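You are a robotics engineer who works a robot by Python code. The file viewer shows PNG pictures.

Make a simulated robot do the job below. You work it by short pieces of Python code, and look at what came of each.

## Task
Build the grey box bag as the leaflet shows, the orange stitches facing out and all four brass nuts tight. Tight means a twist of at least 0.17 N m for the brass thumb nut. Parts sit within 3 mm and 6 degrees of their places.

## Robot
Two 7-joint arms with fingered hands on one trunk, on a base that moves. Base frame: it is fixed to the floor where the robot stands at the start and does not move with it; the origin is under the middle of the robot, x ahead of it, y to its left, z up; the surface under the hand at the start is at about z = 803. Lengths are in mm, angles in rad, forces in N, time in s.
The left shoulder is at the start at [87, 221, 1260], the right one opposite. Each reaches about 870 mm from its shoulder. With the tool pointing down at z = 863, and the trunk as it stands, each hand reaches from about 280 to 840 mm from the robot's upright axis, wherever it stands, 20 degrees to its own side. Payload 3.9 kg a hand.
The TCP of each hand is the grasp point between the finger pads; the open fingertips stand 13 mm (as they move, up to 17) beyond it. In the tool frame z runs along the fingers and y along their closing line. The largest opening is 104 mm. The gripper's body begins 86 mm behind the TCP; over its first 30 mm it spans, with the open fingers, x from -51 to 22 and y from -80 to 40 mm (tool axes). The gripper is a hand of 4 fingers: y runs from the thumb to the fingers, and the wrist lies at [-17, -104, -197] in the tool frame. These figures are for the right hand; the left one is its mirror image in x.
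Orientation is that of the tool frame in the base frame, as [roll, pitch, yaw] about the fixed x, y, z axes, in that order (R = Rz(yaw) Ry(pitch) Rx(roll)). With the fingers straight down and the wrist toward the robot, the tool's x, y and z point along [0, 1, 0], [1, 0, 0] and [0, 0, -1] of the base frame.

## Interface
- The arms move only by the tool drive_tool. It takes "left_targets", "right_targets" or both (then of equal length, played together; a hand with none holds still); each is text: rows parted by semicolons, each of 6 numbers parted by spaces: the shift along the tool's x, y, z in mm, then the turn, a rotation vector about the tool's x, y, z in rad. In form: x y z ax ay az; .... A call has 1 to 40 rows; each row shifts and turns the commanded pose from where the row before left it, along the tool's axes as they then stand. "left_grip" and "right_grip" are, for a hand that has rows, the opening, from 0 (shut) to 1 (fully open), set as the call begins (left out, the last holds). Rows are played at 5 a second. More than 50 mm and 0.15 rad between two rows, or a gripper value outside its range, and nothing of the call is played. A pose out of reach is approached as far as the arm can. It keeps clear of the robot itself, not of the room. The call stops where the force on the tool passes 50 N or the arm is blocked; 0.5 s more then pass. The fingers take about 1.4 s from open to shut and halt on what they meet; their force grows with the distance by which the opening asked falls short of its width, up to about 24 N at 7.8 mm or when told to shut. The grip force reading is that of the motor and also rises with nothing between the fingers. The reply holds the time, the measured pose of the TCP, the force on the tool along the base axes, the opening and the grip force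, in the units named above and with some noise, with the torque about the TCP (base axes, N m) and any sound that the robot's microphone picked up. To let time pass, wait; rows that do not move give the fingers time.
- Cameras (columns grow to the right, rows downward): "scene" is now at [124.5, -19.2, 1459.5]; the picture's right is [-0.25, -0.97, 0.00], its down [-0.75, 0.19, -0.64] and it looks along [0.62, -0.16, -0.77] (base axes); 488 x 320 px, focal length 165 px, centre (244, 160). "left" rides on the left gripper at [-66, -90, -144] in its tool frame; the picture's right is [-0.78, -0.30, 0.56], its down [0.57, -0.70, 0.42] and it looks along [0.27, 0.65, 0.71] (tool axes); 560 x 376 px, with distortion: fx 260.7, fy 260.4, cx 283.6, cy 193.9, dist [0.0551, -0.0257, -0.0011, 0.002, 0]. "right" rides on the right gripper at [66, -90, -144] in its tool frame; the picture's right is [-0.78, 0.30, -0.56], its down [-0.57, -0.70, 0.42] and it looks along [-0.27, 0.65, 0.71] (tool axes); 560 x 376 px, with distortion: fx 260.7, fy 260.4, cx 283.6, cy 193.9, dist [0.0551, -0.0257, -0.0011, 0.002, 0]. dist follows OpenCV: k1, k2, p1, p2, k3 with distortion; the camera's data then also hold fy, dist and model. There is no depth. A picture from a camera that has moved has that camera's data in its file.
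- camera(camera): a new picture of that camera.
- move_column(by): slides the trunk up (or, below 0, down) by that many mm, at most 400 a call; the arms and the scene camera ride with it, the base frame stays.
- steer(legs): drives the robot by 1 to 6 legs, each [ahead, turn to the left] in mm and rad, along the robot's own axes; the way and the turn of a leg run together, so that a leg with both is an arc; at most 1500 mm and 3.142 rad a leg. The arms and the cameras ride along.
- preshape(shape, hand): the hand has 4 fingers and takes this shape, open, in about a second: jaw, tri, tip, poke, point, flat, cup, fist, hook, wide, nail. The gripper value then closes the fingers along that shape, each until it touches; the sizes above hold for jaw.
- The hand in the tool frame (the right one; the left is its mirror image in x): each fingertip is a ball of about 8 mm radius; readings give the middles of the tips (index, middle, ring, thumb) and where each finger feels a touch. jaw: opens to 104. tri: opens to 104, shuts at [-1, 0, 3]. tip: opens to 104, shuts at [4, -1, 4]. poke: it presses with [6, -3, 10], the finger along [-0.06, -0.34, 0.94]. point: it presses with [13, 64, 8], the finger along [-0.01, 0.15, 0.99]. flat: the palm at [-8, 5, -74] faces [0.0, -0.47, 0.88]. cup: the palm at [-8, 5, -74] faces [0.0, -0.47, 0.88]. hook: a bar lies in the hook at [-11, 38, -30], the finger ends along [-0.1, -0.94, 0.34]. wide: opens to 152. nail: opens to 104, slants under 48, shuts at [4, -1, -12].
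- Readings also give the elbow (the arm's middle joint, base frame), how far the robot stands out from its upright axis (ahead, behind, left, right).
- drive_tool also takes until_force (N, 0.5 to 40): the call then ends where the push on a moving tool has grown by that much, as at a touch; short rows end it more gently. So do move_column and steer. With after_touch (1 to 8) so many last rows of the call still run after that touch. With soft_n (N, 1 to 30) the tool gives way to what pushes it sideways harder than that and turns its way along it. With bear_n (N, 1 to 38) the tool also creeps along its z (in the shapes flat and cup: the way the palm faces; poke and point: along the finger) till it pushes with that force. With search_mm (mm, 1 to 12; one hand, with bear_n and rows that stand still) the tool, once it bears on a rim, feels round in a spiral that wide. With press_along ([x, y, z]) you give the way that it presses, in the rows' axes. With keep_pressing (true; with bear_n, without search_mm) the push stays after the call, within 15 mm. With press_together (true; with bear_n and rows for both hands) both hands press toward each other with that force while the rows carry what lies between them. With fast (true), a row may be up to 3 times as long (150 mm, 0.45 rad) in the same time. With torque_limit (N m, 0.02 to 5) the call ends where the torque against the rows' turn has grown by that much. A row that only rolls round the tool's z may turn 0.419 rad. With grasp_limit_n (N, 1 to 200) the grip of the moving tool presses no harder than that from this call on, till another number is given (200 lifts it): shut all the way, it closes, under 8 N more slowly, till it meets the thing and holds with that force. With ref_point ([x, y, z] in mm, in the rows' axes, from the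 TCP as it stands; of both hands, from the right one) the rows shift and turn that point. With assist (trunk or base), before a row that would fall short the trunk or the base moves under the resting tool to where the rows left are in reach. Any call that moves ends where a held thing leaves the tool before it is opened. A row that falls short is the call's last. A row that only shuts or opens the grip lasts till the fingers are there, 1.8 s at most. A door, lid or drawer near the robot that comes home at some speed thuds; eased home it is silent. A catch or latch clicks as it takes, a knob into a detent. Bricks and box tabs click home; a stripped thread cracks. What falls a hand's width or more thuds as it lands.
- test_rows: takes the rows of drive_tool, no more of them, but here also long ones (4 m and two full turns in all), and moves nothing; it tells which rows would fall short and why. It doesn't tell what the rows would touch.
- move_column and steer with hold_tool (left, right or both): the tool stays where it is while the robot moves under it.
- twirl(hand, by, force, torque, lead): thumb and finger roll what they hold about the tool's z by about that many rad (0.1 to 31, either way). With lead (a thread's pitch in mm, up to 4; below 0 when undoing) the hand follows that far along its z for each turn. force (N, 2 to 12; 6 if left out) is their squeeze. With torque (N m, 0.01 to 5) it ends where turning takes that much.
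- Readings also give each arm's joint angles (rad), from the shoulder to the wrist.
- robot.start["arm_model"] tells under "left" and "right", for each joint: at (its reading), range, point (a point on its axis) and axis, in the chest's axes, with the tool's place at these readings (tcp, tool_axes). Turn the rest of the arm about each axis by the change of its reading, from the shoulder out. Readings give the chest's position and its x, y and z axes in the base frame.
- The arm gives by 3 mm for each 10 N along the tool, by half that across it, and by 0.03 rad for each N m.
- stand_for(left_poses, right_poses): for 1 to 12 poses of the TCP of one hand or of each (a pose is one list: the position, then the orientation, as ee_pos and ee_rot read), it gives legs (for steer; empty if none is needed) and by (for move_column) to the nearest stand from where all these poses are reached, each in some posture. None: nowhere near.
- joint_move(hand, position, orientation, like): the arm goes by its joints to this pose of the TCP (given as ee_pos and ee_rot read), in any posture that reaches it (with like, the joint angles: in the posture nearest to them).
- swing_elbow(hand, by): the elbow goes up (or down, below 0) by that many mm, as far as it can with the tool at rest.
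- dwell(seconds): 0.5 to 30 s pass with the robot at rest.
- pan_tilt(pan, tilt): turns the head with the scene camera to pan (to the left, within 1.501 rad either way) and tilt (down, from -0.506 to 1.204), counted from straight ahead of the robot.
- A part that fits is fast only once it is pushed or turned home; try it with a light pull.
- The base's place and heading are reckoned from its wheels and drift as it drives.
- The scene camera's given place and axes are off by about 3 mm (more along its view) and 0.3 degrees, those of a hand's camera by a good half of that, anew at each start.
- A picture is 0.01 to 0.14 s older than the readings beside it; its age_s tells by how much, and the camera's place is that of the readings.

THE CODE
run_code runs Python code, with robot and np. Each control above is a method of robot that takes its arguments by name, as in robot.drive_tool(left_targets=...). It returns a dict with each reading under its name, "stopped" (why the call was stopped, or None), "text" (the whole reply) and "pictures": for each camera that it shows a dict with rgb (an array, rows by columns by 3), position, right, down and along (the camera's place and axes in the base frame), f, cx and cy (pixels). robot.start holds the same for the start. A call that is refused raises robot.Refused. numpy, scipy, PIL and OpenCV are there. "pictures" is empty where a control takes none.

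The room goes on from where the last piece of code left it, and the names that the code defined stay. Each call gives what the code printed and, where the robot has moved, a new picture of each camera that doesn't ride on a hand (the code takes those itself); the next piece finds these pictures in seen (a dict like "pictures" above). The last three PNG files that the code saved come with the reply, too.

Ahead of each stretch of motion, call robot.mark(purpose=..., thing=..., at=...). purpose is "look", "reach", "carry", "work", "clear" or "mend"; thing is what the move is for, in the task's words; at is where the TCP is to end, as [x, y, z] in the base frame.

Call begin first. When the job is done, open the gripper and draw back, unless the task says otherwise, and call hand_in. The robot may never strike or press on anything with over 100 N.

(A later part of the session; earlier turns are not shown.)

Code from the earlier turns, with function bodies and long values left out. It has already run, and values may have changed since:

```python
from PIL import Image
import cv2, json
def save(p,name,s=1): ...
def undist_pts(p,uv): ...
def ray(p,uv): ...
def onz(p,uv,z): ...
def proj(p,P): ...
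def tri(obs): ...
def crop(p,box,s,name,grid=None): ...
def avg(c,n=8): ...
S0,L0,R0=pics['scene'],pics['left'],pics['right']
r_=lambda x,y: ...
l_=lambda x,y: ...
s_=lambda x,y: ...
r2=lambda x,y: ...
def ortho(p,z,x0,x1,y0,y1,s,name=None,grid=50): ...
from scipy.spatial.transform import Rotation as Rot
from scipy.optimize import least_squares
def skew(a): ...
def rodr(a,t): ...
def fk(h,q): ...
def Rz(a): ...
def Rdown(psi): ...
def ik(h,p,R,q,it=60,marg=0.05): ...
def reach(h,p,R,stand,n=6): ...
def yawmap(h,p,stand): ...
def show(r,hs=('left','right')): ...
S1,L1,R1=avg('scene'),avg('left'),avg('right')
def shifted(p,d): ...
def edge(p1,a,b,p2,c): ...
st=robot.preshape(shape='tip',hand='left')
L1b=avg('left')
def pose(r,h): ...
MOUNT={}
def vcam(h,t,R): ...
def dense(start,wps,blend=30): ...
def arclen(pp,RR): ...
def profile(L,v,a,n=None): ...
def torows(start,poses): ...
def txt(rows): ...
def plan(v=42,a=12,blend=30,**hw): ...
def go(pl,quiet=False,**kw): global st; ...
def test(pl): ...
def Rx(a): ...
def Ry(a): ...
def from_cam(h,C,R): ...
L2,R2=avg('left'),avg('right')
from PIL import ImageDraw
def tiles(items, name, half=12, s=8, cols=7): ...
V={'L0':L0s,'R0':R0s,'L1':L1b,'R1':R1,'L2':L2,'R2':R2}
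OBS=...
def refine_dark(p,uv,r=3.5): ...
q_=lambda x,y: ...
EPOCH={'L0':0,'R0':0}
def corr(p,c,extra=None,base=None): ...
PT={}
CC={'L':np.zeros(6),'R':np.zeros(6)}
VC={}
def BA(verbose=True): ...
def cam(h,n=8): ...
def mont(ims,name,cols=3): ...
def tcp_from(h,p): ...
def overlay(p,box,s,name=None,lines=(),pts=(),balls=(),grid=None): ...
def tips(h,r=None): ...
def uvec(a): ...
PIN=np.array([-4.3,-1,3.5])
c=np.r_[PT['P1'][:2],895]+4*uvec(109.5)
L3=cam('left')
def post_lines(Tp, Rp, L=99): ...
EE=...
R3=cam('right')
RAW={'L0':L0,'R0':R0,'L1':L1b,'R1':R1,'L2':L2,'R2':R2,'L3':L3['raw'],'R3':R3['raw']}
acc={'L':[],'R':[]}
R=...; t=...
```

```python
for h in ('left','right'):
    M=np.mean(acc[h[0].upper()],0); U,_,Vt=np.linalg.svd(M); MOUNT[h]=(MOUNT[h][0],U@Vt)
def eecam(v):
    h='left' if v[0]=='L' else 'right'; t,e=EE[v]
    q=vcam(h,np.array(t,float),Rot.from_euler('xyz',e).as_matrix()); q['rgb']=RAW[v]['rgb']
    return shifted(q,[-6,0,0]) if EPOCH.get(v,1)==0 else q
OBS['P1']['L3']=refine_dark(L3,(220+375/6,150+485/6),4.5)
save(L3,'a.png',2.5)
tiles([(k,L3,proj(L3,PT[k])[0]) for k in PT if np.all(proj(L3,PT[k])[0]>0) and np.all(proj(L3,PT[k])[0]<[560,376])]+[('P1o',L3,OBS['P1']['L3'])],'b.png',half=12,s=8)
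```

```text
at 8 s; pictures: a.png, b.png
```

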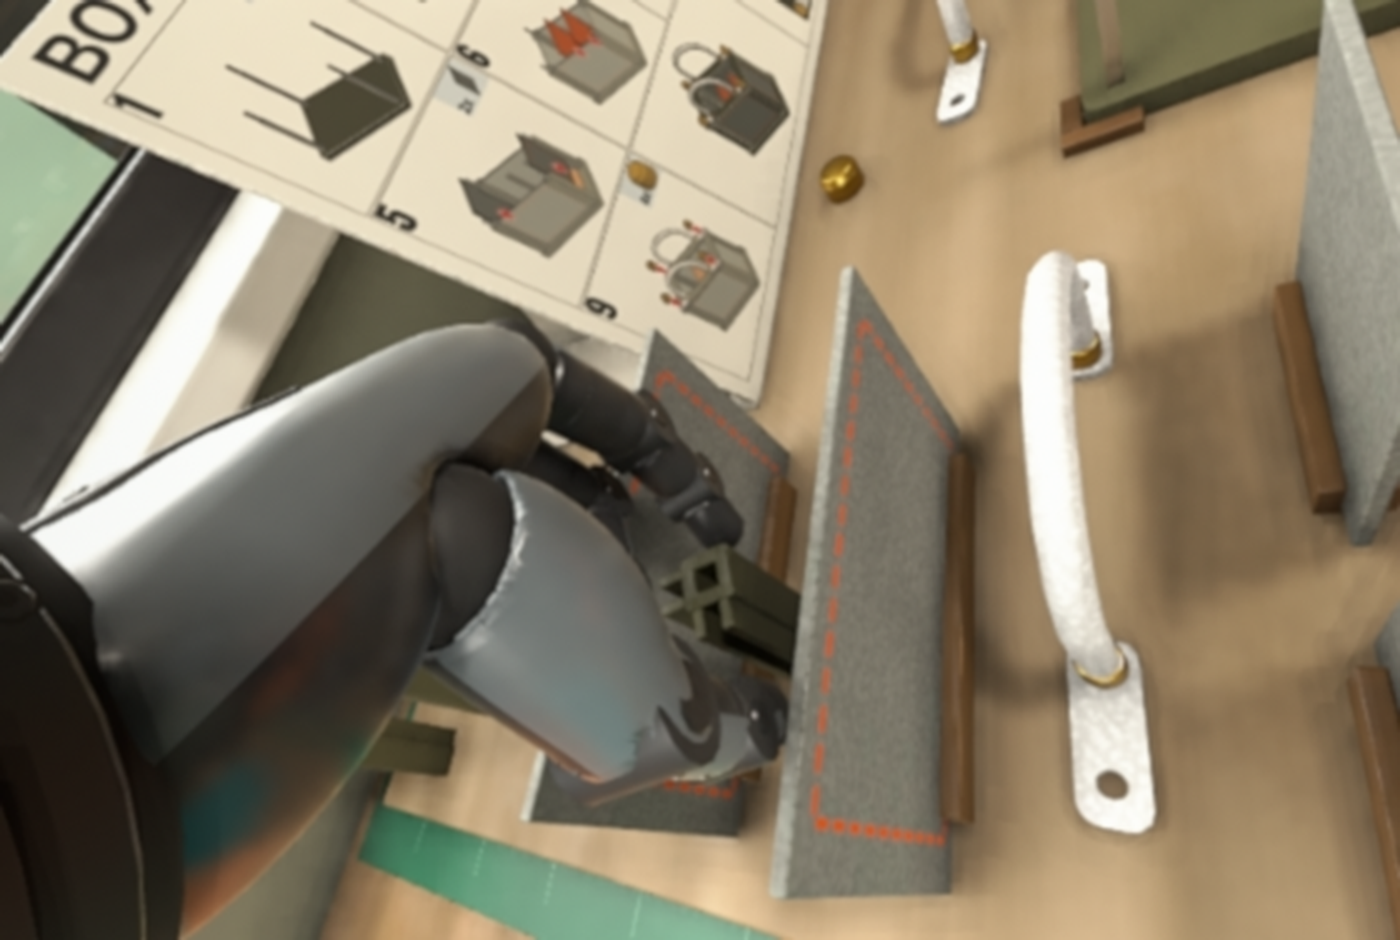

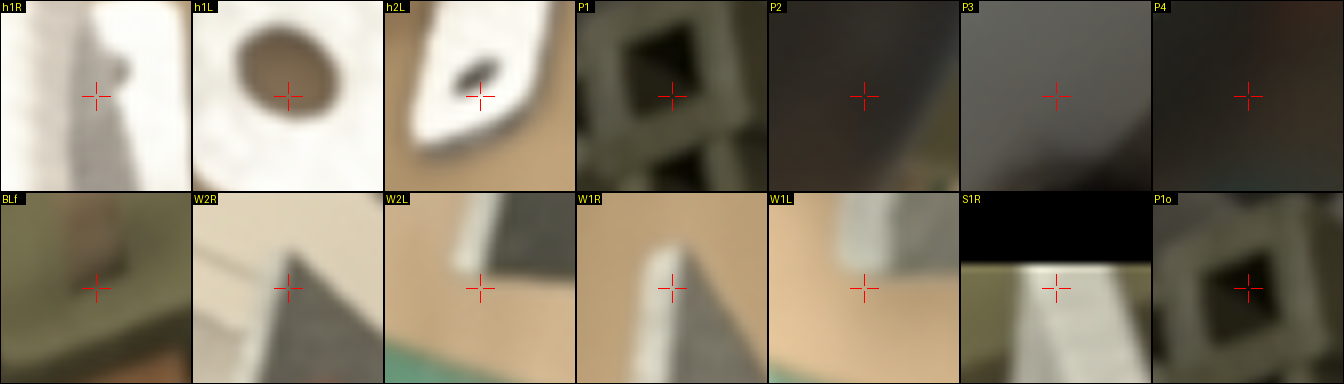

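```python
def addobs(v,p,d):
    for k,off in d.items(): OBS[k][v]=proj(p,PT[k])[0]+np.array(off)/8
OBS['P1']['L3']+=[-1.0,1.1]
addobs('L3',L3,{'h1L':(0,-22),'h2L':(-3,-19),'W2L':(-10,-15),'W1R':(-2,-41),'W1L':(-2,-16),'W2R':(-3,-36),'BLf':(2,-18)})
V['L3']=L3['raw']; Vrep=dict(V)
print('reported'); BA()
V={v:eecam(v) for v in Vrep}
print('ee'); BA()
```

```text
reported
cost 56.5 L [ 0.1  0.3 -0.4 -1.   1.9  2.1] R [-0.6 -0.5 -2.3  2.9 -0.9  7.2] base [ 3.8  0.8 -0.2]
L0 [ 0.   0.1  0.1  0.7 -0.1 -0.1]
R0 [ 0.  -0.1  0.2 -0.2 -0.3  0. ]
L1 [-0.2 -0.3  0.  -0.7  0.2  0.3]
R1 [ 0.1  0.3  0.1  0.4 -0.4  0.1]
L2 [-0.3 -0.7  0.6 -0.7 -0.2 -0.4]
R2 [ 0.1 -0.  -0.3 -0.2  0.5 -0.1]
L3 [ 0.4  0.6 -1.1  0.6  0.3  0.1]
h1R [659.8   6.1 816.6] {'L0': 0.2, 'R0': 0.2, 'L1': 0.1, 'R2': 0.3}
h1L [665.7 182.3 816.6] {'L0': 0.2, 'L2': 0.1, 'L3': 0.2}
h2L [ 703.5 -132.1  816.4] {'L0': 0.1, 'R0': 0.3, 'R1': 0.4, 'L2': 0.1, 'R2': 0.3, 'L3': 0.2}
h2R [ 676.7 -306.2  816.6] {'R0': 0.1, 'R1': 0.1, 'R2': 0.2}
frBL [ 563.7 -342.4  818.6] {'R0': 0.2, 'R1': 0.1, 'R2': 0.1}
frFL [ 457.8 -346.1  818.1] {'R0': 0.1, 'R2': 0.1}
P1 [742.  151.1 912.8] {'L0': 0.2, 'L1': 0.0, 'L2': 0.4, 'L3': 0.4}
P2 [876.9 178.5 912.7] {'L1': 0.1, 'L2': 0.1}
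P3 [896.2  72.1 912.8] {'L0': 0.2, 'L1': 0.2}
P4 [970.5 206.3 912.7] {'L1': 0.1, 'L2': 0.1}
FLt [532.8 -84.4 943.8] {'R0': 0.2, 'R2': 0.2}
FRt [ 526.8 -259.9  943.7] {'R0': 0.1, 'R1': 0.2, 'R2': 0.3}
BLt [639.1 -87.1 943.5] {'R0': 0.0, 'L0': 0.6, 'R2': 0.2}
BRt [ 632.6 -263.7  943.7] {'R0': 0.3, 'R1': 0.5, 'R2': 0.3}
FLf [532.8 -84.3 825.5] {'R0': 0.1, 'R2': 0.6, 'L2': 0.3}
FRf [ 526.8 -260.1  825.3] {'R0': 0.6, 'R2': 0.7}
BLf [639.4 -87.5 825.3] {'R0': 0.4, 'L0': 0.8, 'R1': 0.2, 'R2': 0.3, 'L2': 0.8, 'L3': 0.3}
BRf [ 632.6 -263.7  825.3] {'R0': 0.2, 'R1': 0.2, 'R2': 0.3}
W2R [783.2  56.3 911.9] {'L0': 0.4, 'L1': 0.9, 'L2': 2.0, 'R2': 1.0, 'L3': 0.9}
W2L [788.8 214.1 912.3] {'L0': 1.1, 'L1': 0.5, 'L2': 0.2, 'R2': 0.3, 'L3': 0.2}
W1R [708.5  58.7 912.3] {'L0': 0.4, 'L1': 0.6, 'L2': 0.2, 'R2': 0.6, 'L3': 0.9}
W1L [714.5 216.8 911.9] {'L0': 0.9, 'L2': 0.5, 'R2': 0.2, 'L3': 0.4}
S1R [600.1  26.8 911.7] {'L0': 0.1, 'L2': 0.0, 'R2': 0.3}
S1L [603.5 115.6 912.3] {'L0': 0.0, 'L2': 0.0}
lfTL [ 949.2   20.9 1078.1] {'L0': 0.9, 'L1': 1.4, 'L2': 0.2, 'R2': 0.2}
lfTR [ 930.4 -399.2 1077.9] {'R0': 0.2, 'R1': 0.1, 'R2': 0.1}
ee
cost 44.7 L [-0.7  0.8  0.2 -1.5  1.1  2. ] R [-0.2 -0.2 -1.2  3.3 -2.   4.8] base [ 4.2  0.1 -0. ]
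L0 [-0.1  0.2 -0.1  0.7  0.4 -0. ]
R0 [ 0.2 -0.2  0.1 -0.  -0.4 -0.2]
L1 [ 0.  -0.2  0.1 -0.5 -0.2  0.2]
R1 [-0.1  0.2 -0.1  0.1 -0.1 -0.1]
L2 [-0.1 -0.   0.1  0.2 -0.2 -0.4]
R2 [-0.  -0.  -0.1 -0.1  0.3  0.4]
L3 [ 0.2  0.  -0.  -0.3  0.2  0.1]
h1R [660.1   6.6 815.9] {'L0': 0.4, 'R0': 0.0, 'L1': 0.3, 'R2': 0.2}
h1L [666.2 182.9 816. ] {'L0': 0.3, 'L2': 0.2, 'L3': 0.2}
h2L [ 704.3 -131.4  815.7] {'L0': 0.1, 'R0': 0.3, 'R1': 0.3, 'L2': 0.2, 'R2': 0.1, 'L3': 0.2}
h2R [ 678.1 -305.9  815.9] {'R0': 0.1, 'R1': 0.1, 'R2': 0.0}
frBL [ 564.8 -342.6  818.2] {'R0': 0.2, 'R1': 0.2, 'R2': 0.1}
frFL [ 458.8 -346.6  818.1] {'R0': 0.1, 'R2': 0.0}
P1 [742.2 151.8 912.5] {'L0': 0.1, 'L1': 0.1, 'L2': 0.3, 'L3': 0.3}
P2 [877.1 179.2 912.4] {'L1': 0.1, 'L2': 0.1}
P3 [896.6  72.8 912.5] {'L0': 0.2, 'L1': 0.2}
P4 [970.8 207.1 912.4] {'L1': 0.1, 'L2': 0.1}
FLt [533.5 -83.9 943. ] {'R0': 0.0, 'R2': 0.1}
FRt [ 527.9 -259.9  943. ] {'R0': 0.2, 'R1': 0.2, 'R2': 0.3}
BLt [639.8 -86.5 942.8] {'R0': 0.1, 'L0': 0.6, 'R2': 0.0}
BRt [ 634.1 -263.4  943. ] {'R0': 0.2, 'R1': 0.7, 'R2': 0.5}
FLf [533.5 -83.9 824.6] {'R0': 0.2, 'R2': 0.7, 'L2': 0.2}
FRf [ 527.9 -260.1  824.4] {'R0': 0.5, 'R2': 0.6}
BLf [640.1 -86.8 824.5] {'R0': 0.5, 'L0': 0.9, 'R1': 0.5, 'R2': 0.3, 'L2': 0.9, 'L3': 0.6}
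BRf [ 634.1 -263.4  824.4] {'R0': 0.2, 'R1': 0.2, 'R2': 0.2}
W2R [783.6  57.  911.2] {'L0': 0.5, 'L1': 0.9, 'L2': 1.8, 'R2': 1.0, 'L3': 0.7}
W2L [789.  214.6 911.7] {'L0': 1.0, 'L1': 0.6, 'L2': 0.2, 'R2': 0.3, 'L3': 0.2}
W1R [709.   59.3 911.6] {'L0': 0.5, 'L1': 0.4, 'L2': 0.1, 'R2': 0.5, 'L3': 0.5}
W1L [714.8 217.3 911.4] {'L0': 0.8, 'L2': 0.3, 'R2': 0.2, 'L3': 0.3}
S1R [600.7  27.3 911. ] {'L0': 0.1, 'L2': 0.0, 'R2': 0.2}
S1L [604.  116.1 911.8] {'L0': 0.1, 'L2': 0.0}
lfTL [ 949.6   21.6 1077.8] {'L0': 0.9, 'L1': 1.3, 'L2': 0.2, 'R2': 0.2}
lfTR [ 934.6 -398.4 1077.4] {'R0': 0.2, 'R1': 0.1, 'R2': 0.0}
at 8 s; pictures: none, as the robot has not moved
```

```python
def cam(h,n=8,key=None):
    raw=avg(h,n); t,R=pose(st,h); q=vcam(h,t,R); q['rgb']=raw['rgb']
    if key: V[key]=q
    c=corr(q,CC[h[0].upper()]); c['ee']=(t,R); c['unc']=q
    return c
Z='0 0 0 0 0 0'
go({'left_targets':Z},left_grip=0,grasp_limit_n=7)
print(st['text'])
L4=cam('left')
overlay(L4,(220,150,400,340),6,'a.png',lines=post_lines(PT['P1'],Rz(19.5)),balls=[(c,8) for c in tips('left')[[0,3]]])
```

```text
t 9.4 stopped None
left [745.3 157.3 899.5] [-3.139, 0.002, 0.542] F [-0.9 -0.5 -0.1] M [0.01, 0.0, 0.06] w 20.8 g 7.4
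left joints allow a turn about the tool's z of: [2.618, -2.793]
left_mean force [0.11, 0.05, 0.01]
left_touch [[-7.5, 10.5, 4.1], None, None, [-0.1, -12.9, 1.8]]
time: 9.4
left_ee_pos: [745.3, 157.3, 899.5]
left_ee_rot: [-3.139, 0.002, 0.542]
left_contact_force: [-0.9, -0.5, -0.1]
left_mean force: [0.11, 0.05, 0.01]
left_moment: [0.01, 0.0, 0.06]
left_width: 20.8
left_grasp_force: 7.4
left_shape: tip
left_fingertips: [[-8.2, 15.8, 3.9], [10.5, -3.4, -49.8], [30.6, -7.4, -58.3], [1.6, -17.8, 2.4]]
left_touch: [[-7.5, 10.5, 4.1], -, -, [-0.1, -12.9, 1.8]]
left_joint angles: [0.677, 0.942, -0.812, 1.709, 1.339, -0.932, -0.351]
left_elbow: [394.5, 422.6, 1129.2]
right_ee_pos: [556.8, -386.7, 952.1]
right_ee_rot: [2.703, -0.158, 2.34]
right_contact_force: [0.5, 0.4, 0.8]
right_mean force: [0.16, -0.09, 0.09]
right_moment: [0.03, 0.02, 0.03]
right_width: 30.9
right_grasp_force: 0.0
right_shape: jaw
right_fingertips: [[8.6, 22.5, 4.2], [-10.5, 24.1, 4.1], [-32.0, 23.4, 1.5], [-0.1, -23.8, 2.7]]
right_joint angles: [0.702, 1.986, -1.702, 1.983, 0.529, 0.759, 0.737]
right_elbow: [222.1, -500.5, 1341.7]
left joints allow a turn about the tool's z of: [2.618, -2.793]
trunk travel left (down, up): [-705.0, 235.0]
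robot x, y, heading: [147.3, -3.7, 0.001]
stands out: [658.0, 235.0, 501.0, 595.0]
chest position: [146.7, -1.0, 1250.5]
chest axes: [[1.0, 0.0003, -0.0002], [-0.0003, 1.0, 0.0001], [0.0002, -0.0001, 1.0]]
head pan, tilt: [-0.251, 0.88]
at 9 s; pictures: scene, a.png
```

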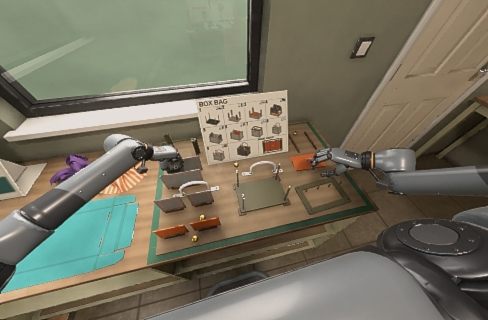

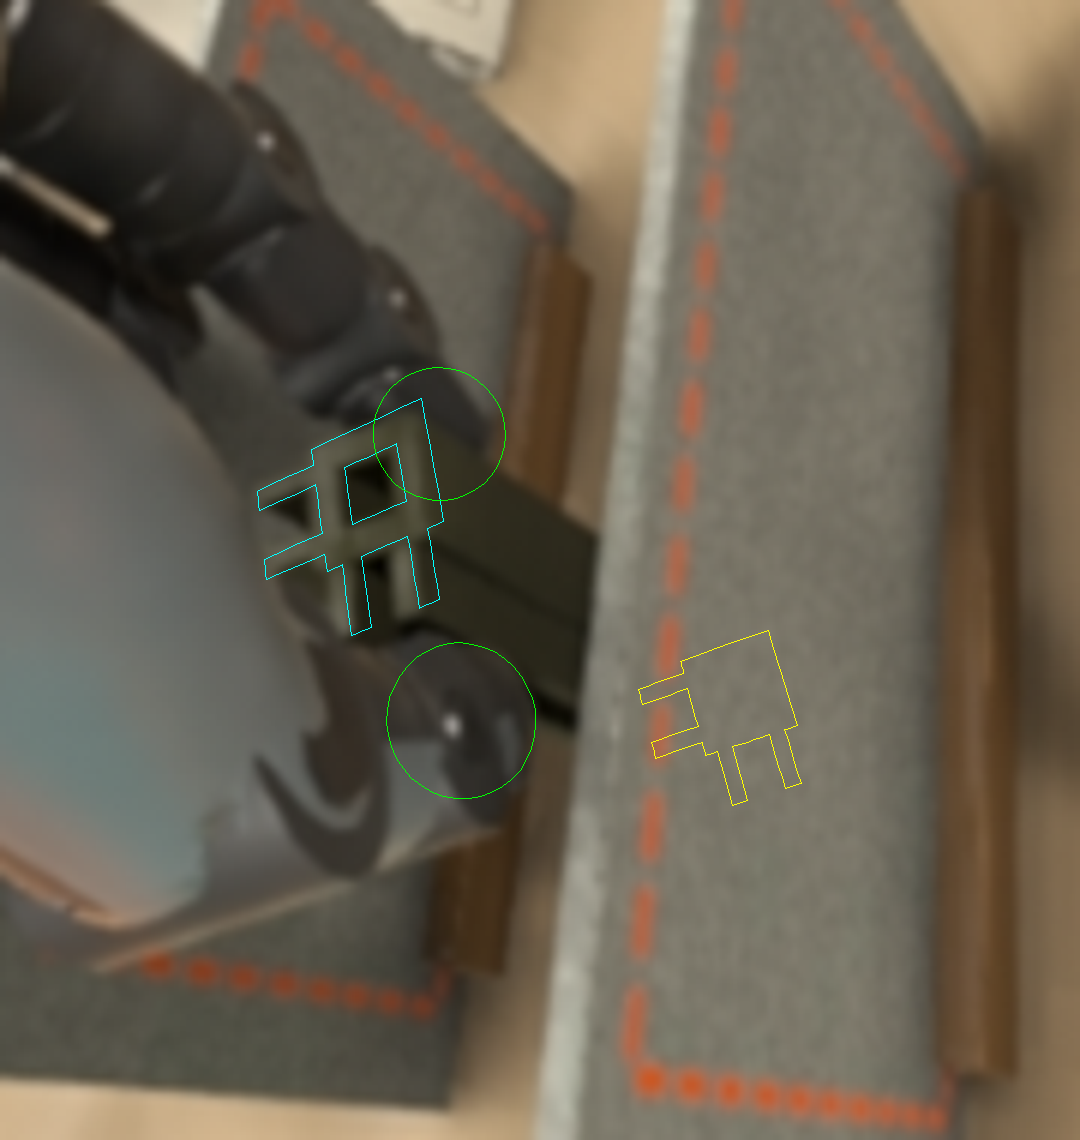

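```python
BYAW=np.degrees(np.arctan2(-(PT['FLt']+PT['BLt']-PT['FRt']-PT['BRt'])[0],(PT['FLt']+PT['BLt']-PT['FRt']-PT['BRt'])[1])); print('bag yaw',BYAW, np.degrees(np.arctan2((PT['BLt']+PT['BRt']-PT['FLt']-PT['FRt'])[1],(PT['BLt']+PT['BRt']-PT['FLt']-PT['FRt'])[0])))
def inhand(h,To,Ro):
    t,R=pose(st,h); return R.T@(To-t),R.T@Ro
def held(h,G):
    t,R=pose(st,h); return t+R@G[0],R@G[1]
def handfor(G,To,Ro):
    R=Ro@G[1].T; return np.array(To,float)-R@G[0],R
G=inhand('left',PT['P1'],Rz(19.5)); print(G[0])
tg=handfor(G,np.r_[PT['FRt'][:2],943+12+99.5],Rz(BYAW)); print(tg[0])
t,R=pose(st,'left')
pl=plan(left=[(t+[0,0,158],R),(tg[0]+[0,0,14],tg[1]),tg],blend=30,v=40,a=10); test(pl)
robot.mark(purpose='carry',thing='corner post',at=tg[0].tolist())
go(pl,grasp_limit_n=14)
L5,R5=cam('left'),cam('right')
To,Ro=held('left',G)
rodl=lambda k:([PT[k+'t'],PT[k+'f']],(255,0,255))
overlay(L5,(240,170,420,340),6,'a.png',lines=post_lines(To,Ro,99.5)+[rodl('FR')],grid=10)
overlay(R5,(120,0,280,200),6,'b.png',lines=post_lines(To,Ro,99.5)+[rodl('FR')],grid=10)
```

```text
bag yaw -1.8280006576429328 -1.6396605766920491
[ -5.5   3.1 -13. ]
[ 532.8 -255.9 1041.5]
19 rows: every row is in reach
left fingertips at the last pose, as now bent (base frame): [[528.0, -273.0, 1039.0], [544.0, -251.0, 1093.0], [562.0, -244.0, 1101.0], [532.0, -238.0, 1041.0]]
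t 13.7 stopped None
left [ 534.6 -255.9 1041.1] [-3.139, 0.005, 0.172] F [ 0.3 -0.4  0.1] M [0.01, -0.04, -0.01] w 18.2 g 14.2
left joints allow a turn about the tool's z of: [1.571, -1.92]
left_touch [[-7.1, 11.1, 4.1], None, None, [-0.8, -11.1, 3.6]]
at 14 s; pictures: scene, a.png, b.png
```

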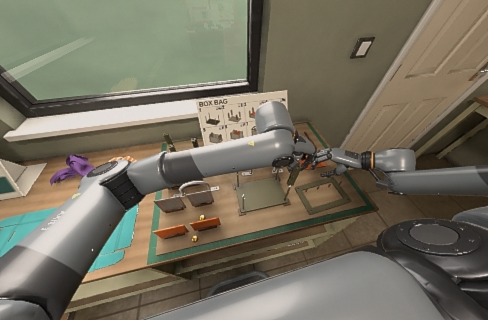

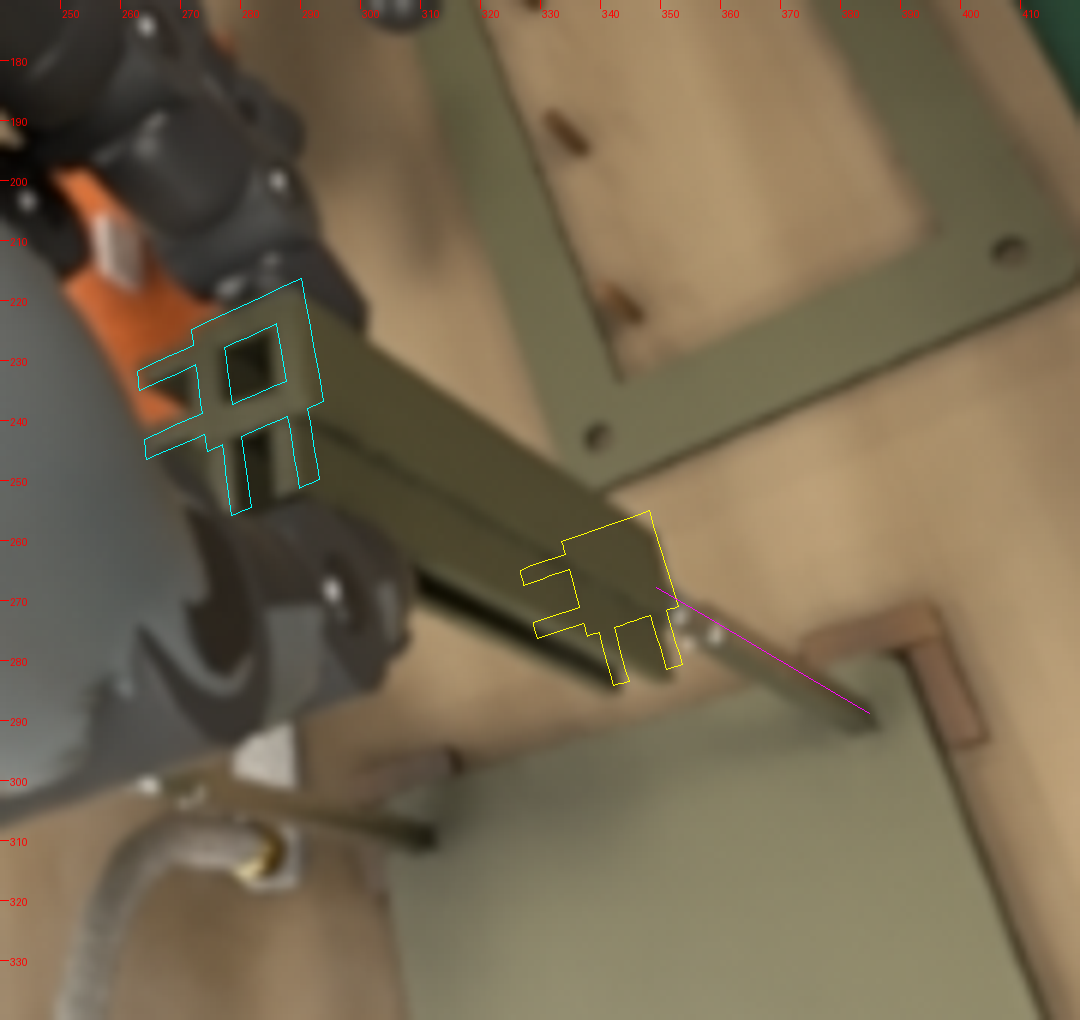

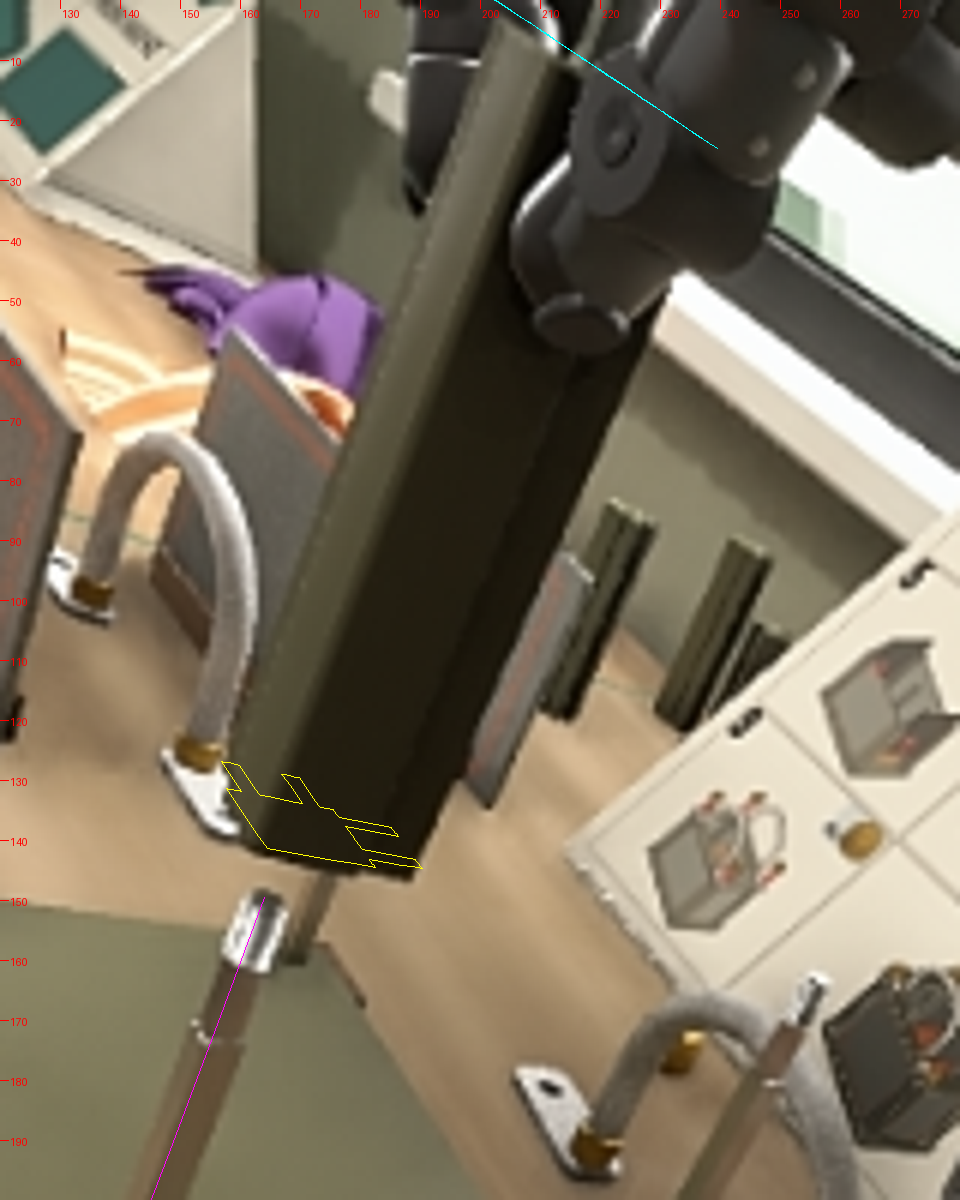

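```python
V['L5']=L5['unc']
def predtiles(p,keys,name,half=10,s=8,cols=9):
    it=[(k,p,proj(p,PT[k])[0]) for k in keys if np.all(proj(p,PT[k])[0]>3) and np.all(proj(p,PT[k])[0]<[557,373])]
    tiles(it,name,half=half,s=s,cols=cols)
predtiles(L5,['FRf','BRf','BRt','FLf','FLt','BLf','BLt','frBL','frFL','h2L','h2R'],'a.png')
save(L5,'b.png',2.5)
def sample(img,uv):
    return cv2.remap(img,(uv[...,0]-.5).astype(np.float32),(uv[...,1]-.5).astype(np.float32),cv2.INTER_CUBIC)
def edgefit(To,Ro,segs,prior=(3,3,3,.05,.05,.05),rs=(4,2.5,1.5),pivot=(0,0,0),step=3,thr=4):
    # segs: (pic,a,b) object-frame segments ; returns pose + found points
    x=np.zeros(6); pv=np.array(pivot,float); pr=np.array(prior,float)
    def W(x,P): return (np.asarray(P,float)-pv)@(Rot.from_rotvec(x[3:]).as_matrix()@Ro).T+To+Ro@pv+x[:3]
    for r in rs:
        D=[]
        for p,a,b in segs:
            a=np.array(a,float); b=np.array(b,float); e=proj(p,W(x,[a,b])); n=int(np.clip(np.linalg.norm(e[1]-e[0])/step,2,40))
            P=a+(b-a)*((np.arange(n)+.5)/n)[:,None]; uv=proj(p,W(x,P)); tg=proj(p,W(x,P+(b-a)*1e-3))-uv; tg/=np.linalg.norm(tg,axis=1,keepdims=True); nr=np.c_[-tg[:,1],tg[:,0]]
            s=np.arange(-r-.5,r+.51,.25); img=(p['rgb'].astype(np.float32)/255)**1.6*255
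            prof=np.mean([sample(img,uv[:,None]+tg[:,None]*k+nr[:,None]*s[None,:,None]) for k in (-1,0,1)],0)
            g=np.linalg.norm(prof[:,4:]-prof[:,:-4],axis=2); sg=s[2:-2]; j=g.argmax(1); ok=(j>0)&(j<len(sg)-1)&(g.max(1)>thr)&(uv>2).all(1)&(uv<[p['rgb'].shape[1]-2,p['rgb'].shape[0]-2]).all(1)
            j=np.clip(j,1,len(sg)-2); i=np.arange(n); den=g[i,j-1]-2*g[i,j]+g[i,j+1]; off=sg[j]+.25*.5*(g[i,j-1]-g[i,j+1])/np.where(np.abs(den)<1e-6,-1e-6,den)
            if ok.any(): D.append((p,P[ok],(uv+nr*off[:,None])[ok],nr[ok]))
        def f(x): return np.concatenate([((proj(p,W(x,P))-u)*n).sum(1)/.5 for p,P,u,n in D]+[x/pr])
        sol=least_squares(f,x,loss='cauchy',f_scale=1.5,x_scale=pr); x=sol.x
    res=[(len(P),round(float(np.median(((proj(p,W(x,P))-u)*n).sum(1))),2)) for p,P,u,n in D]
    Rn=Rot.from_rotvec(x[3:]).as_matrix()@Ro
    return W(x,[[0,0,0]])[0],Rn,x,res
PO=np.array([[-7.5,-7.5],[7.5,-7.5],[15.5,-5.5],[15.5,5.5],[5.5,15.5],[-5.5,15.5],[-7.5,7.5]]); PL=99.5
def post_segs(p,To,Ro,z0=-30,z1=-97,bottom=True):
    c=Ro.T@(p['position']-To); d=PO-c[:2]; a=np.arctan2(d[:,1],d[:,0]); a=(a-a[0]+np.pi)%(2*np.pi)-np.pi
    S=[(p,[*PO[i],z0],[*PO[i],z1]) for i in (a.argmin(),a.argmax())]
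    if bottom:
        if c[0]<-12: S.append((p,[-7.5,-6.5,-PL],[-7.5,6.5,-PL]))
        if c[1]<-12: S.append((p,[-6.5,-7.5,-PL],[6.5,-7.5,-PL]))
    return S
def top_segs(p): return [(p,[-3,-3.5,0],[3,-3.5,0]),(p,[-3,3.5,0],[3,3.5,0]),(p,[-3.5,-3,0],[-3.5,3,0]),(p,[3.5,-3,0],[3.5,3,0])]
```

```text
at 14 s; pictures: a.png, b.png
```

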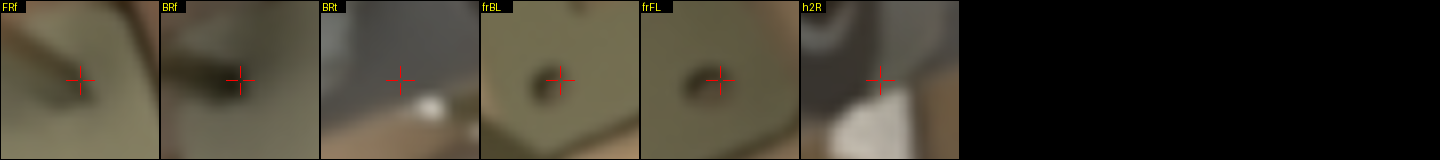

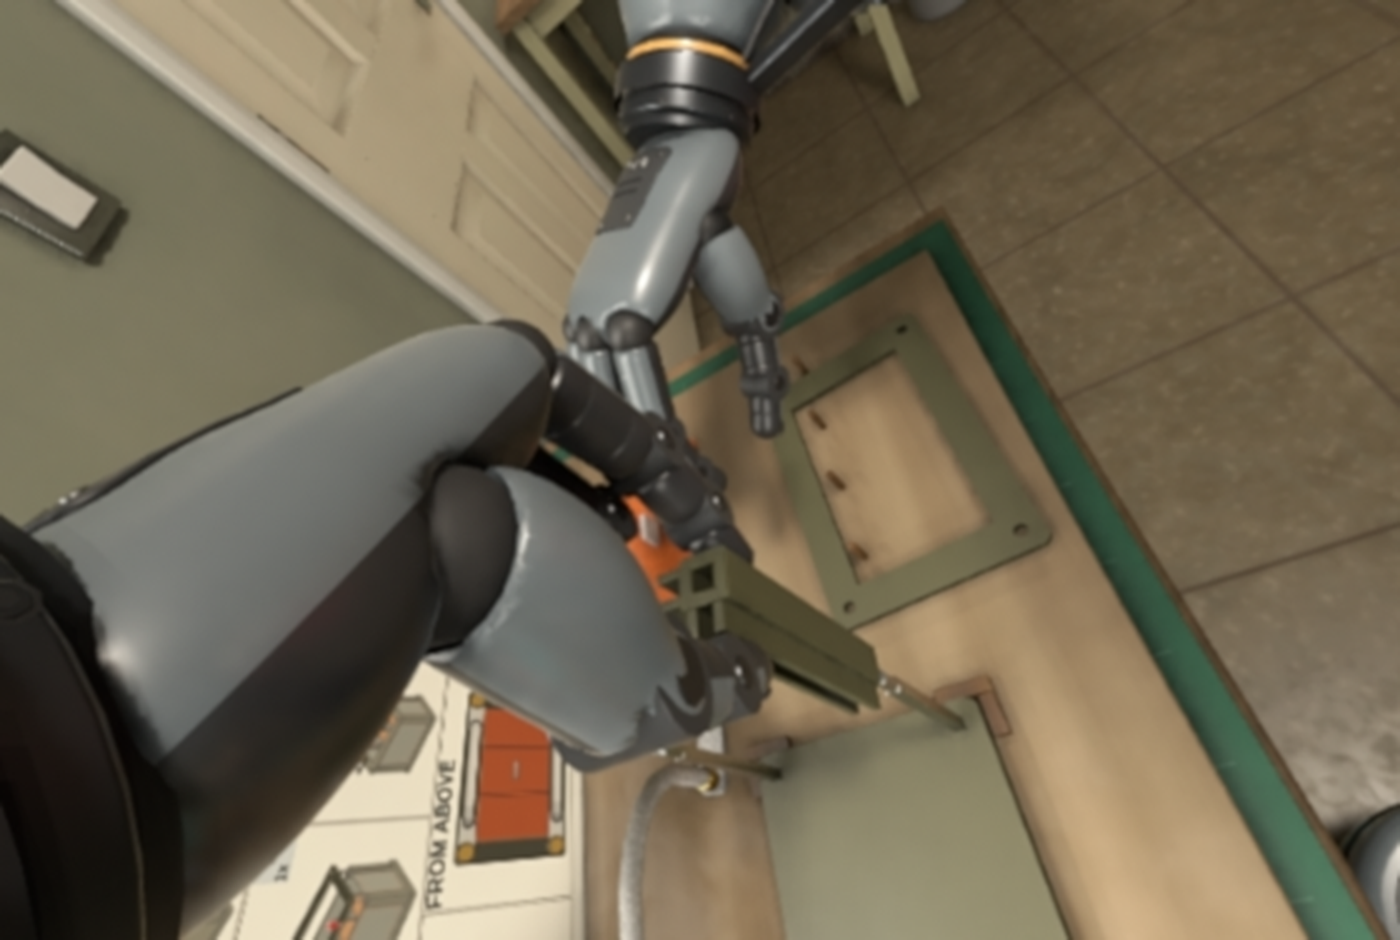

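```python
addobs('L5',L5,{'FRf':(-8,11),'BRf':(-14,6),'frBL':(-9,7),'frFL':(-12,7)})
OBS['frFR']={'L5':(902/2.5,329/2.5),'R0':r2(675,944)}
BA(False); print(CC['L']*[1,1,1,1e3,1e3,1e3],CC['R']*[1,1,1,1e3,1e3,1e3],PT['FRt'],PT['frFR'])
def recorr(p,key):
    q=dict(VC[key]); q['rgb']=p['rgb']; return q
L5c=recorr(L5,'L5'); R5c=recorr(R5,'R2')
S=post_segs(L5c,To,Ro,-45)+top_segs(L5c)+post_segs(R5c,To,Ro)
Tf,Rf,x,res=edgefit(To,Ro,S); print(Tf,x*[1,1,1,57.3,57.3,57.3],res)
print('bottom',Tf+Rf@[0,0,-PL],'rod',PT['FRt'],'euler',Rot.from_matrix(Rf).as_euler('xyz',degrees=True))
mont([overlay(L5c,(255,200,395,310),6,lines=post_lines(Tf,Rf,PL)+[rodl('FR')]),overlay(R5c,(130,70,230,180),6,lines=post_lines(Tf,Rf,PL)+[rodl('FR')])],'a.png',2)
```

```text
[-0.6  0.4  0.8 -1.7  1.7  0.9] [ 0.1 -0.7 -0.2  3.7 -2.6  3.9] [ 528.8 -259.8  943.2] [ 465.8 -517.2  823.9]
[ 531.  -261.1 1052.4] [ 1.3 -1.2 -1.7  1.3  0.6  2.9] [(10, -0.29), (10, 0.08), (4, 0.53), (2, -0.24), (2, -0.06), (2, 0.18), (2, -0.06), (26, -0.01), (11, -0.17), (2, 0.55), (5, 0.03)]
bottom [ 529.7 -258.9  952.9] rod [ 528.8 -259.8  943.2] euler [1.3 0.7 1.2]
at 14 s; pictures: a.png
```

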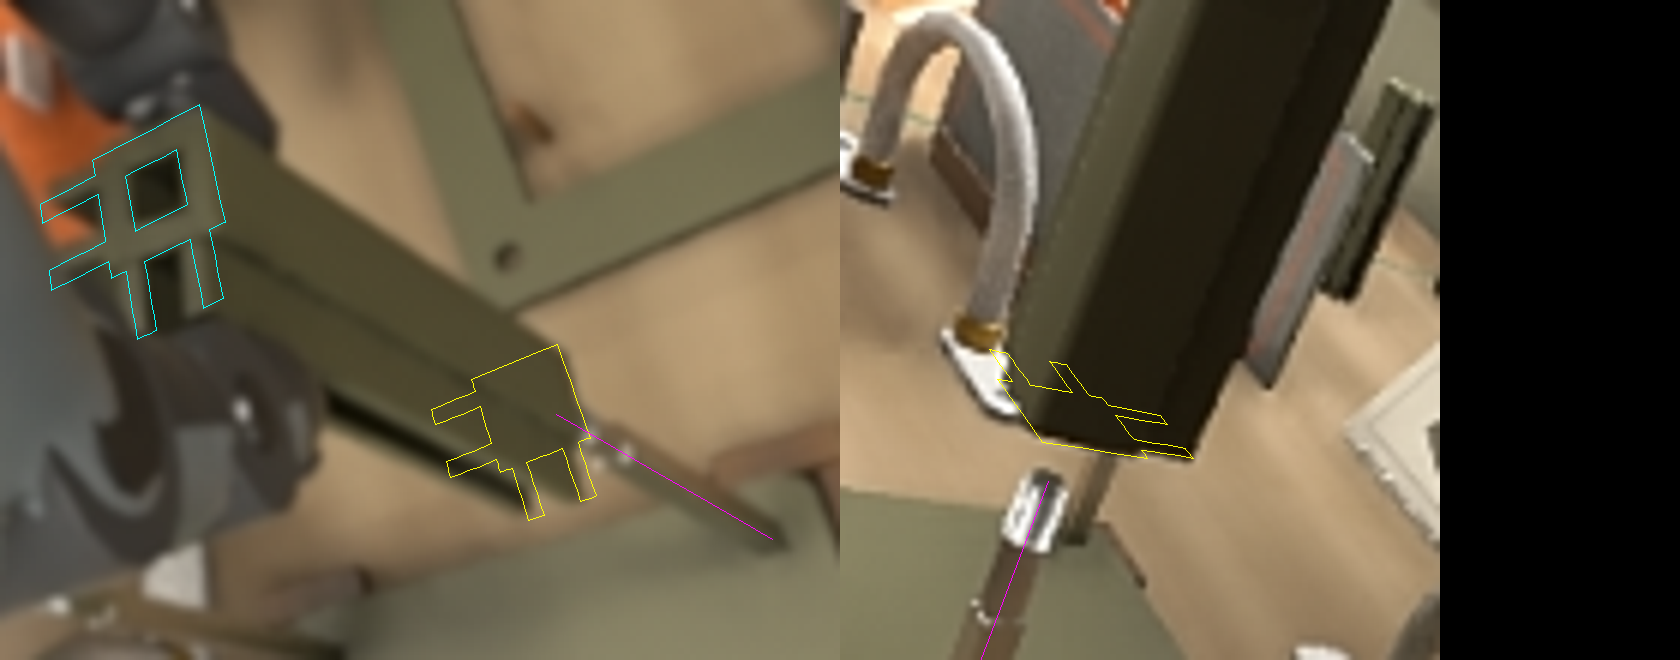

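```python
def top_segs(p): return [(p,[-3,-3.5,0],[3,-3.5,0]),(p,[-3,3.5,0],[3,3.5,0]),(p,[-3.5,-3,0],[-3.5,3,0]),(p,[3.5,-3,0],[3.5,3,0]),(p,[3,8.5,0],[3,15,0]),(p,[-3,8.5,0],[-3,15,0]),(p,[8.5,3,0],[14,3,0]),(p,[8.5,-3,0],[14,-3,0])]
S=post_segs(L5c,To,Ro,-45)+top_segs(L5c)+post_segs(R5c,To,Ro)
Tf,Rf,x,res=edgefit(To,Ro,S,prior=(2,2,2,.03,.03,.025),rs=(3,1.5,1.2),step=2); print(Tf,x*[1,1,1,57.3,57.3,57.3],res)
print('bottom',Tf+Rf@[0,0,-PL],'rod',PT['FRt'],'euler',Rot.from_matrix(Rf).as_euler('xyz',degrees=True))
mont([overlay(L5c,(255,200,395,310),6,lines=post_lines(Tf,Rf,PL)+[rodl('FR')]),overlay(R5c,(130,70,230,180),6,lines=post_lines(Tf,Rf,PL)+[rodl('FR')])],'a.png',2)
```

```text
[ 530.8 -261.2 1052.4] [ 1.1 -1.2 -1.7  1.5  0.7 -4.7] [(16, -0.47), (12, 1.06), (7, 0.03), (3, -0.24), (4, 0.12), (4, -0.01), (4, -0.21), (4, 0.62), (4, -0.44), (2, -0.61), (3, 0.19), (40, -0.16), (29, 0.16), (4, 0.18), (8, -0.1)]
bottom [ 529.4 -258.5  953. ] rod [ 528.8 -259.8  943.2] euler [ 1.4  1.  -6.4]
at 14 s; pictures: a.png
```

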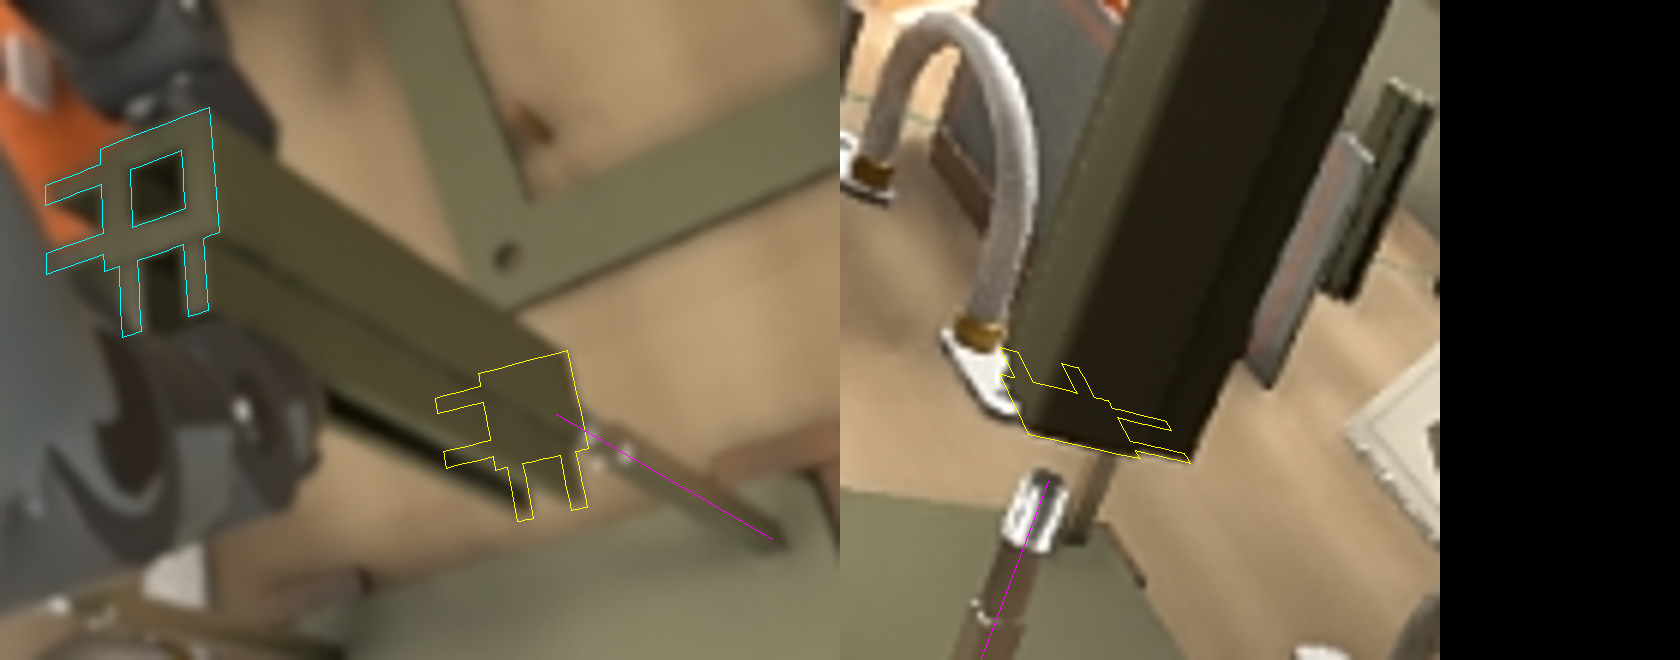

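```python
def line(h,d,step=5,first=None):
    t,R=pose(st,h); P=[]
    if first is not None: t,R=first; P.append((t,R))
    d=np.array(d,float); n=int(np.ceil(np.linalg.norm(d)/step))
    P+=[(t+d*(i+1)/n,R) for i in range(n)]
    return {h+'_targets':txt(torows(pose(st,h),P))}
Rf=Ry(0.6)@Rx(1.0)@Rz(-2.5); Bf=np.array([529.55,-258.7,953]); G=inhand('left',Bf,Rf)
f0=handfor(G,np.r_[PT['FRt'][:2],951],Rz(BYAW))
robot.mark(purpose='carry',thing='corner post',at=(f0[0]-[0,0,126.5]).tolist())
go(line('left',[0,0,-129],5,f0),until_force=4)
print('bottom',held('left',G)[0])
L6,R6=cam('left'),cam('right')
mont([overlay(L6,(220,150,420,340),4),overlay(R6,(100,80,260,270),4)],'a.png',2)
```

```text
t 19.5 stopped None
left [ 532.4 -255.2  912.1] [3.128, -0.007, 0.18] F [ 0.  -1.4  2.1] M [-0.03, 0.01, 0.02] w 18.2 g 13.8
left joints allow a turn about the tool's z of: [1.396, -1.222]
left_touch [[-7.3, 11.1, 4.1], None, None, [-1.9, -10.8, 2.7]]
bottom [ 528.7 -259.3  824. ]
at 20 s; pictures: scene, a.png
```

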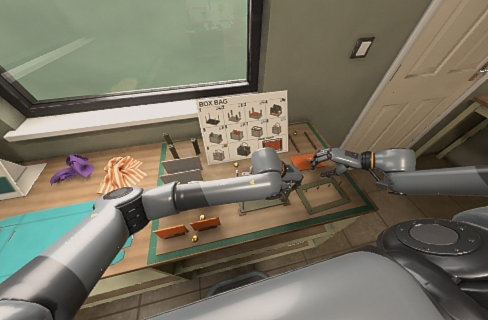

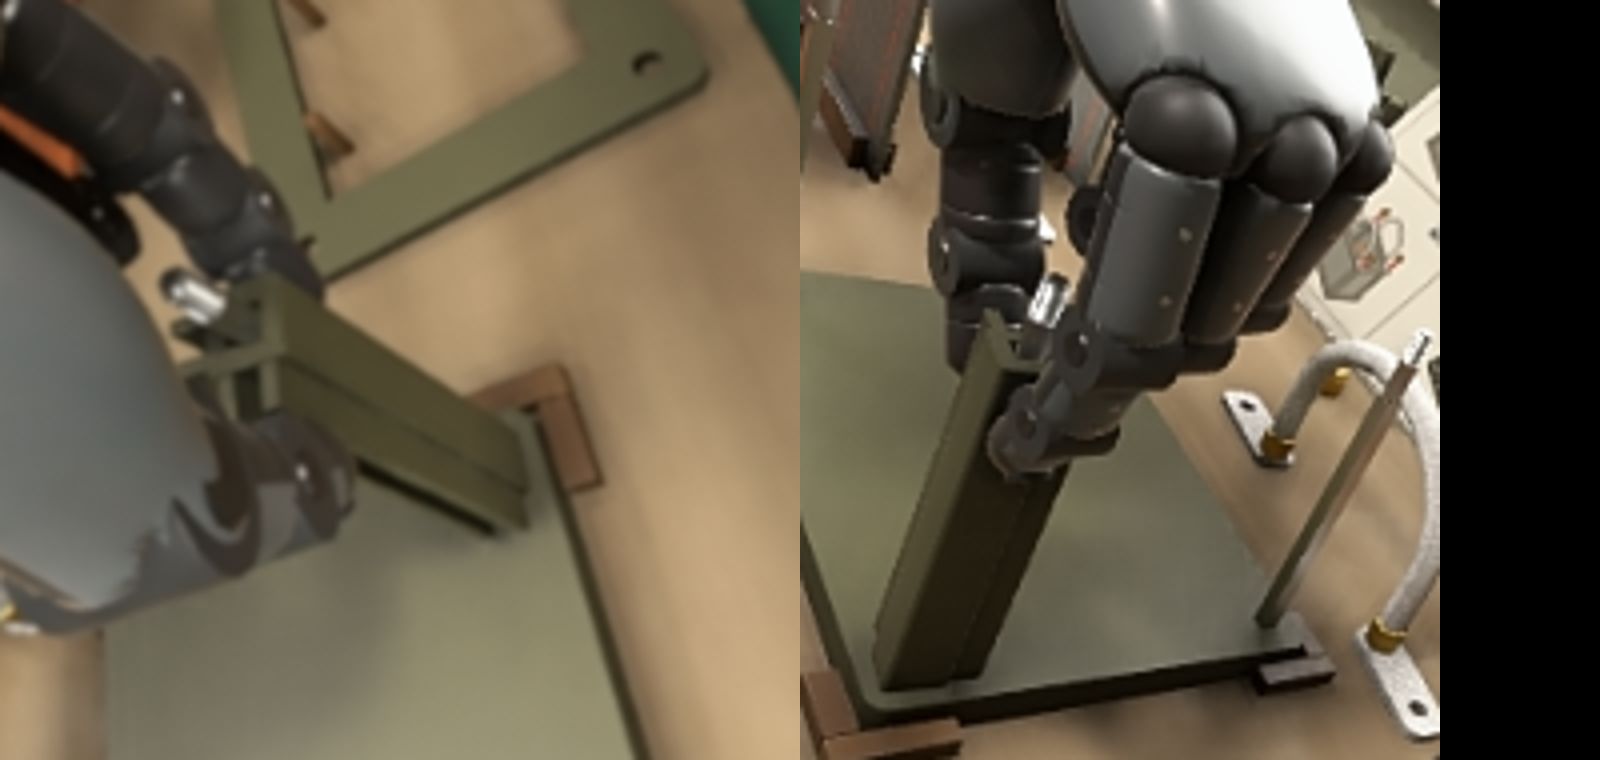

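```python
SK=12.0
def post_grasp(k,az,finside):
    # az: azimuth thumb->index; finside: +1 fins toward index, -1 toward thumb
    c=np.r_[PT[k][:2],896]+4*finside*uvec(az); R=Rdown(az+SK); return c-R@np.array([-3.8,-1,3.5]),R
def release(h,grip):
    return go({h+'_targets':Z},quiet=True,**{h+'_grip':grip})
t,R=pose(st,'left'); tg=post_grasp('P3',-4.5,-1); print(tg[0])
pl=plan(left=[(t+[0,0,85],R),((740,45,1010),Rdown(-15)),(tg[0]+[0,0,70],tg[1]),(tg[0]+[0,0,38],tg[1])],blend=30); test(pl)
robot.mark(purpose='clear',thing='corner post',at=(t+[0,0,60]).tolist())
release('left',0.38); show(st,['left'])
robot.mark(purpose='reach',thing='corner post',at=tg[0].tolist())
go(plan(left=[(t+[0,0,85],R),((740,45,1010),Rdown(-15)),(tg[0]+[0,0,70],tg[1]),(tg[0]+[0,0,38],tg[1])],blend=30))
L7,R7=cam('left',key='L7'),cam('right')
save(L7,'a.png',2.5)
mont([ortho(L7,912.4,PT[k][0]-25,PT[k][0]+25,PT[k][1]-25,PT[k][1]+25,10,None,10) for k in ('P3','P2','P4')],'b.png')
overlay(recorr(R7,'R2'),(100,130,220,270),6,'c.png',lines=post_lines(np.r_[PT['FRt'][:2],924],Rz(BYAW),PL))
```

```text
[893.   76.8 899.5]
18 rows: every row is in reach
left fingertips at the last pose, as now bent (base frame): [[908.0, 72.0, 931.0], [889.0, 89.0, 992.0], [884.0, 108.0, 999.0], [875.0, 76.0, 932.0]]
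t 21.1 stopped None
left [ 533.3 -253.9  910.6] [3.129, -0.005, 0.178] F [-0.6 -0.4  0.1] M [-0.02, 0.01, 0.01] w 38.6 g 0.0
t 25.2 stopped None
left [891.4  77.4 936.5] [-3.141, -0.003, 1.707] F [-0.2 -0.3  0. ] M [-0.01, 0.0, 0.0] w 38.7 g 0.1
left joints allow a turn about the tool's z of: [1.222, -0.873]
at 25 s; pictures: scene, a.png, b.png, c.png
```

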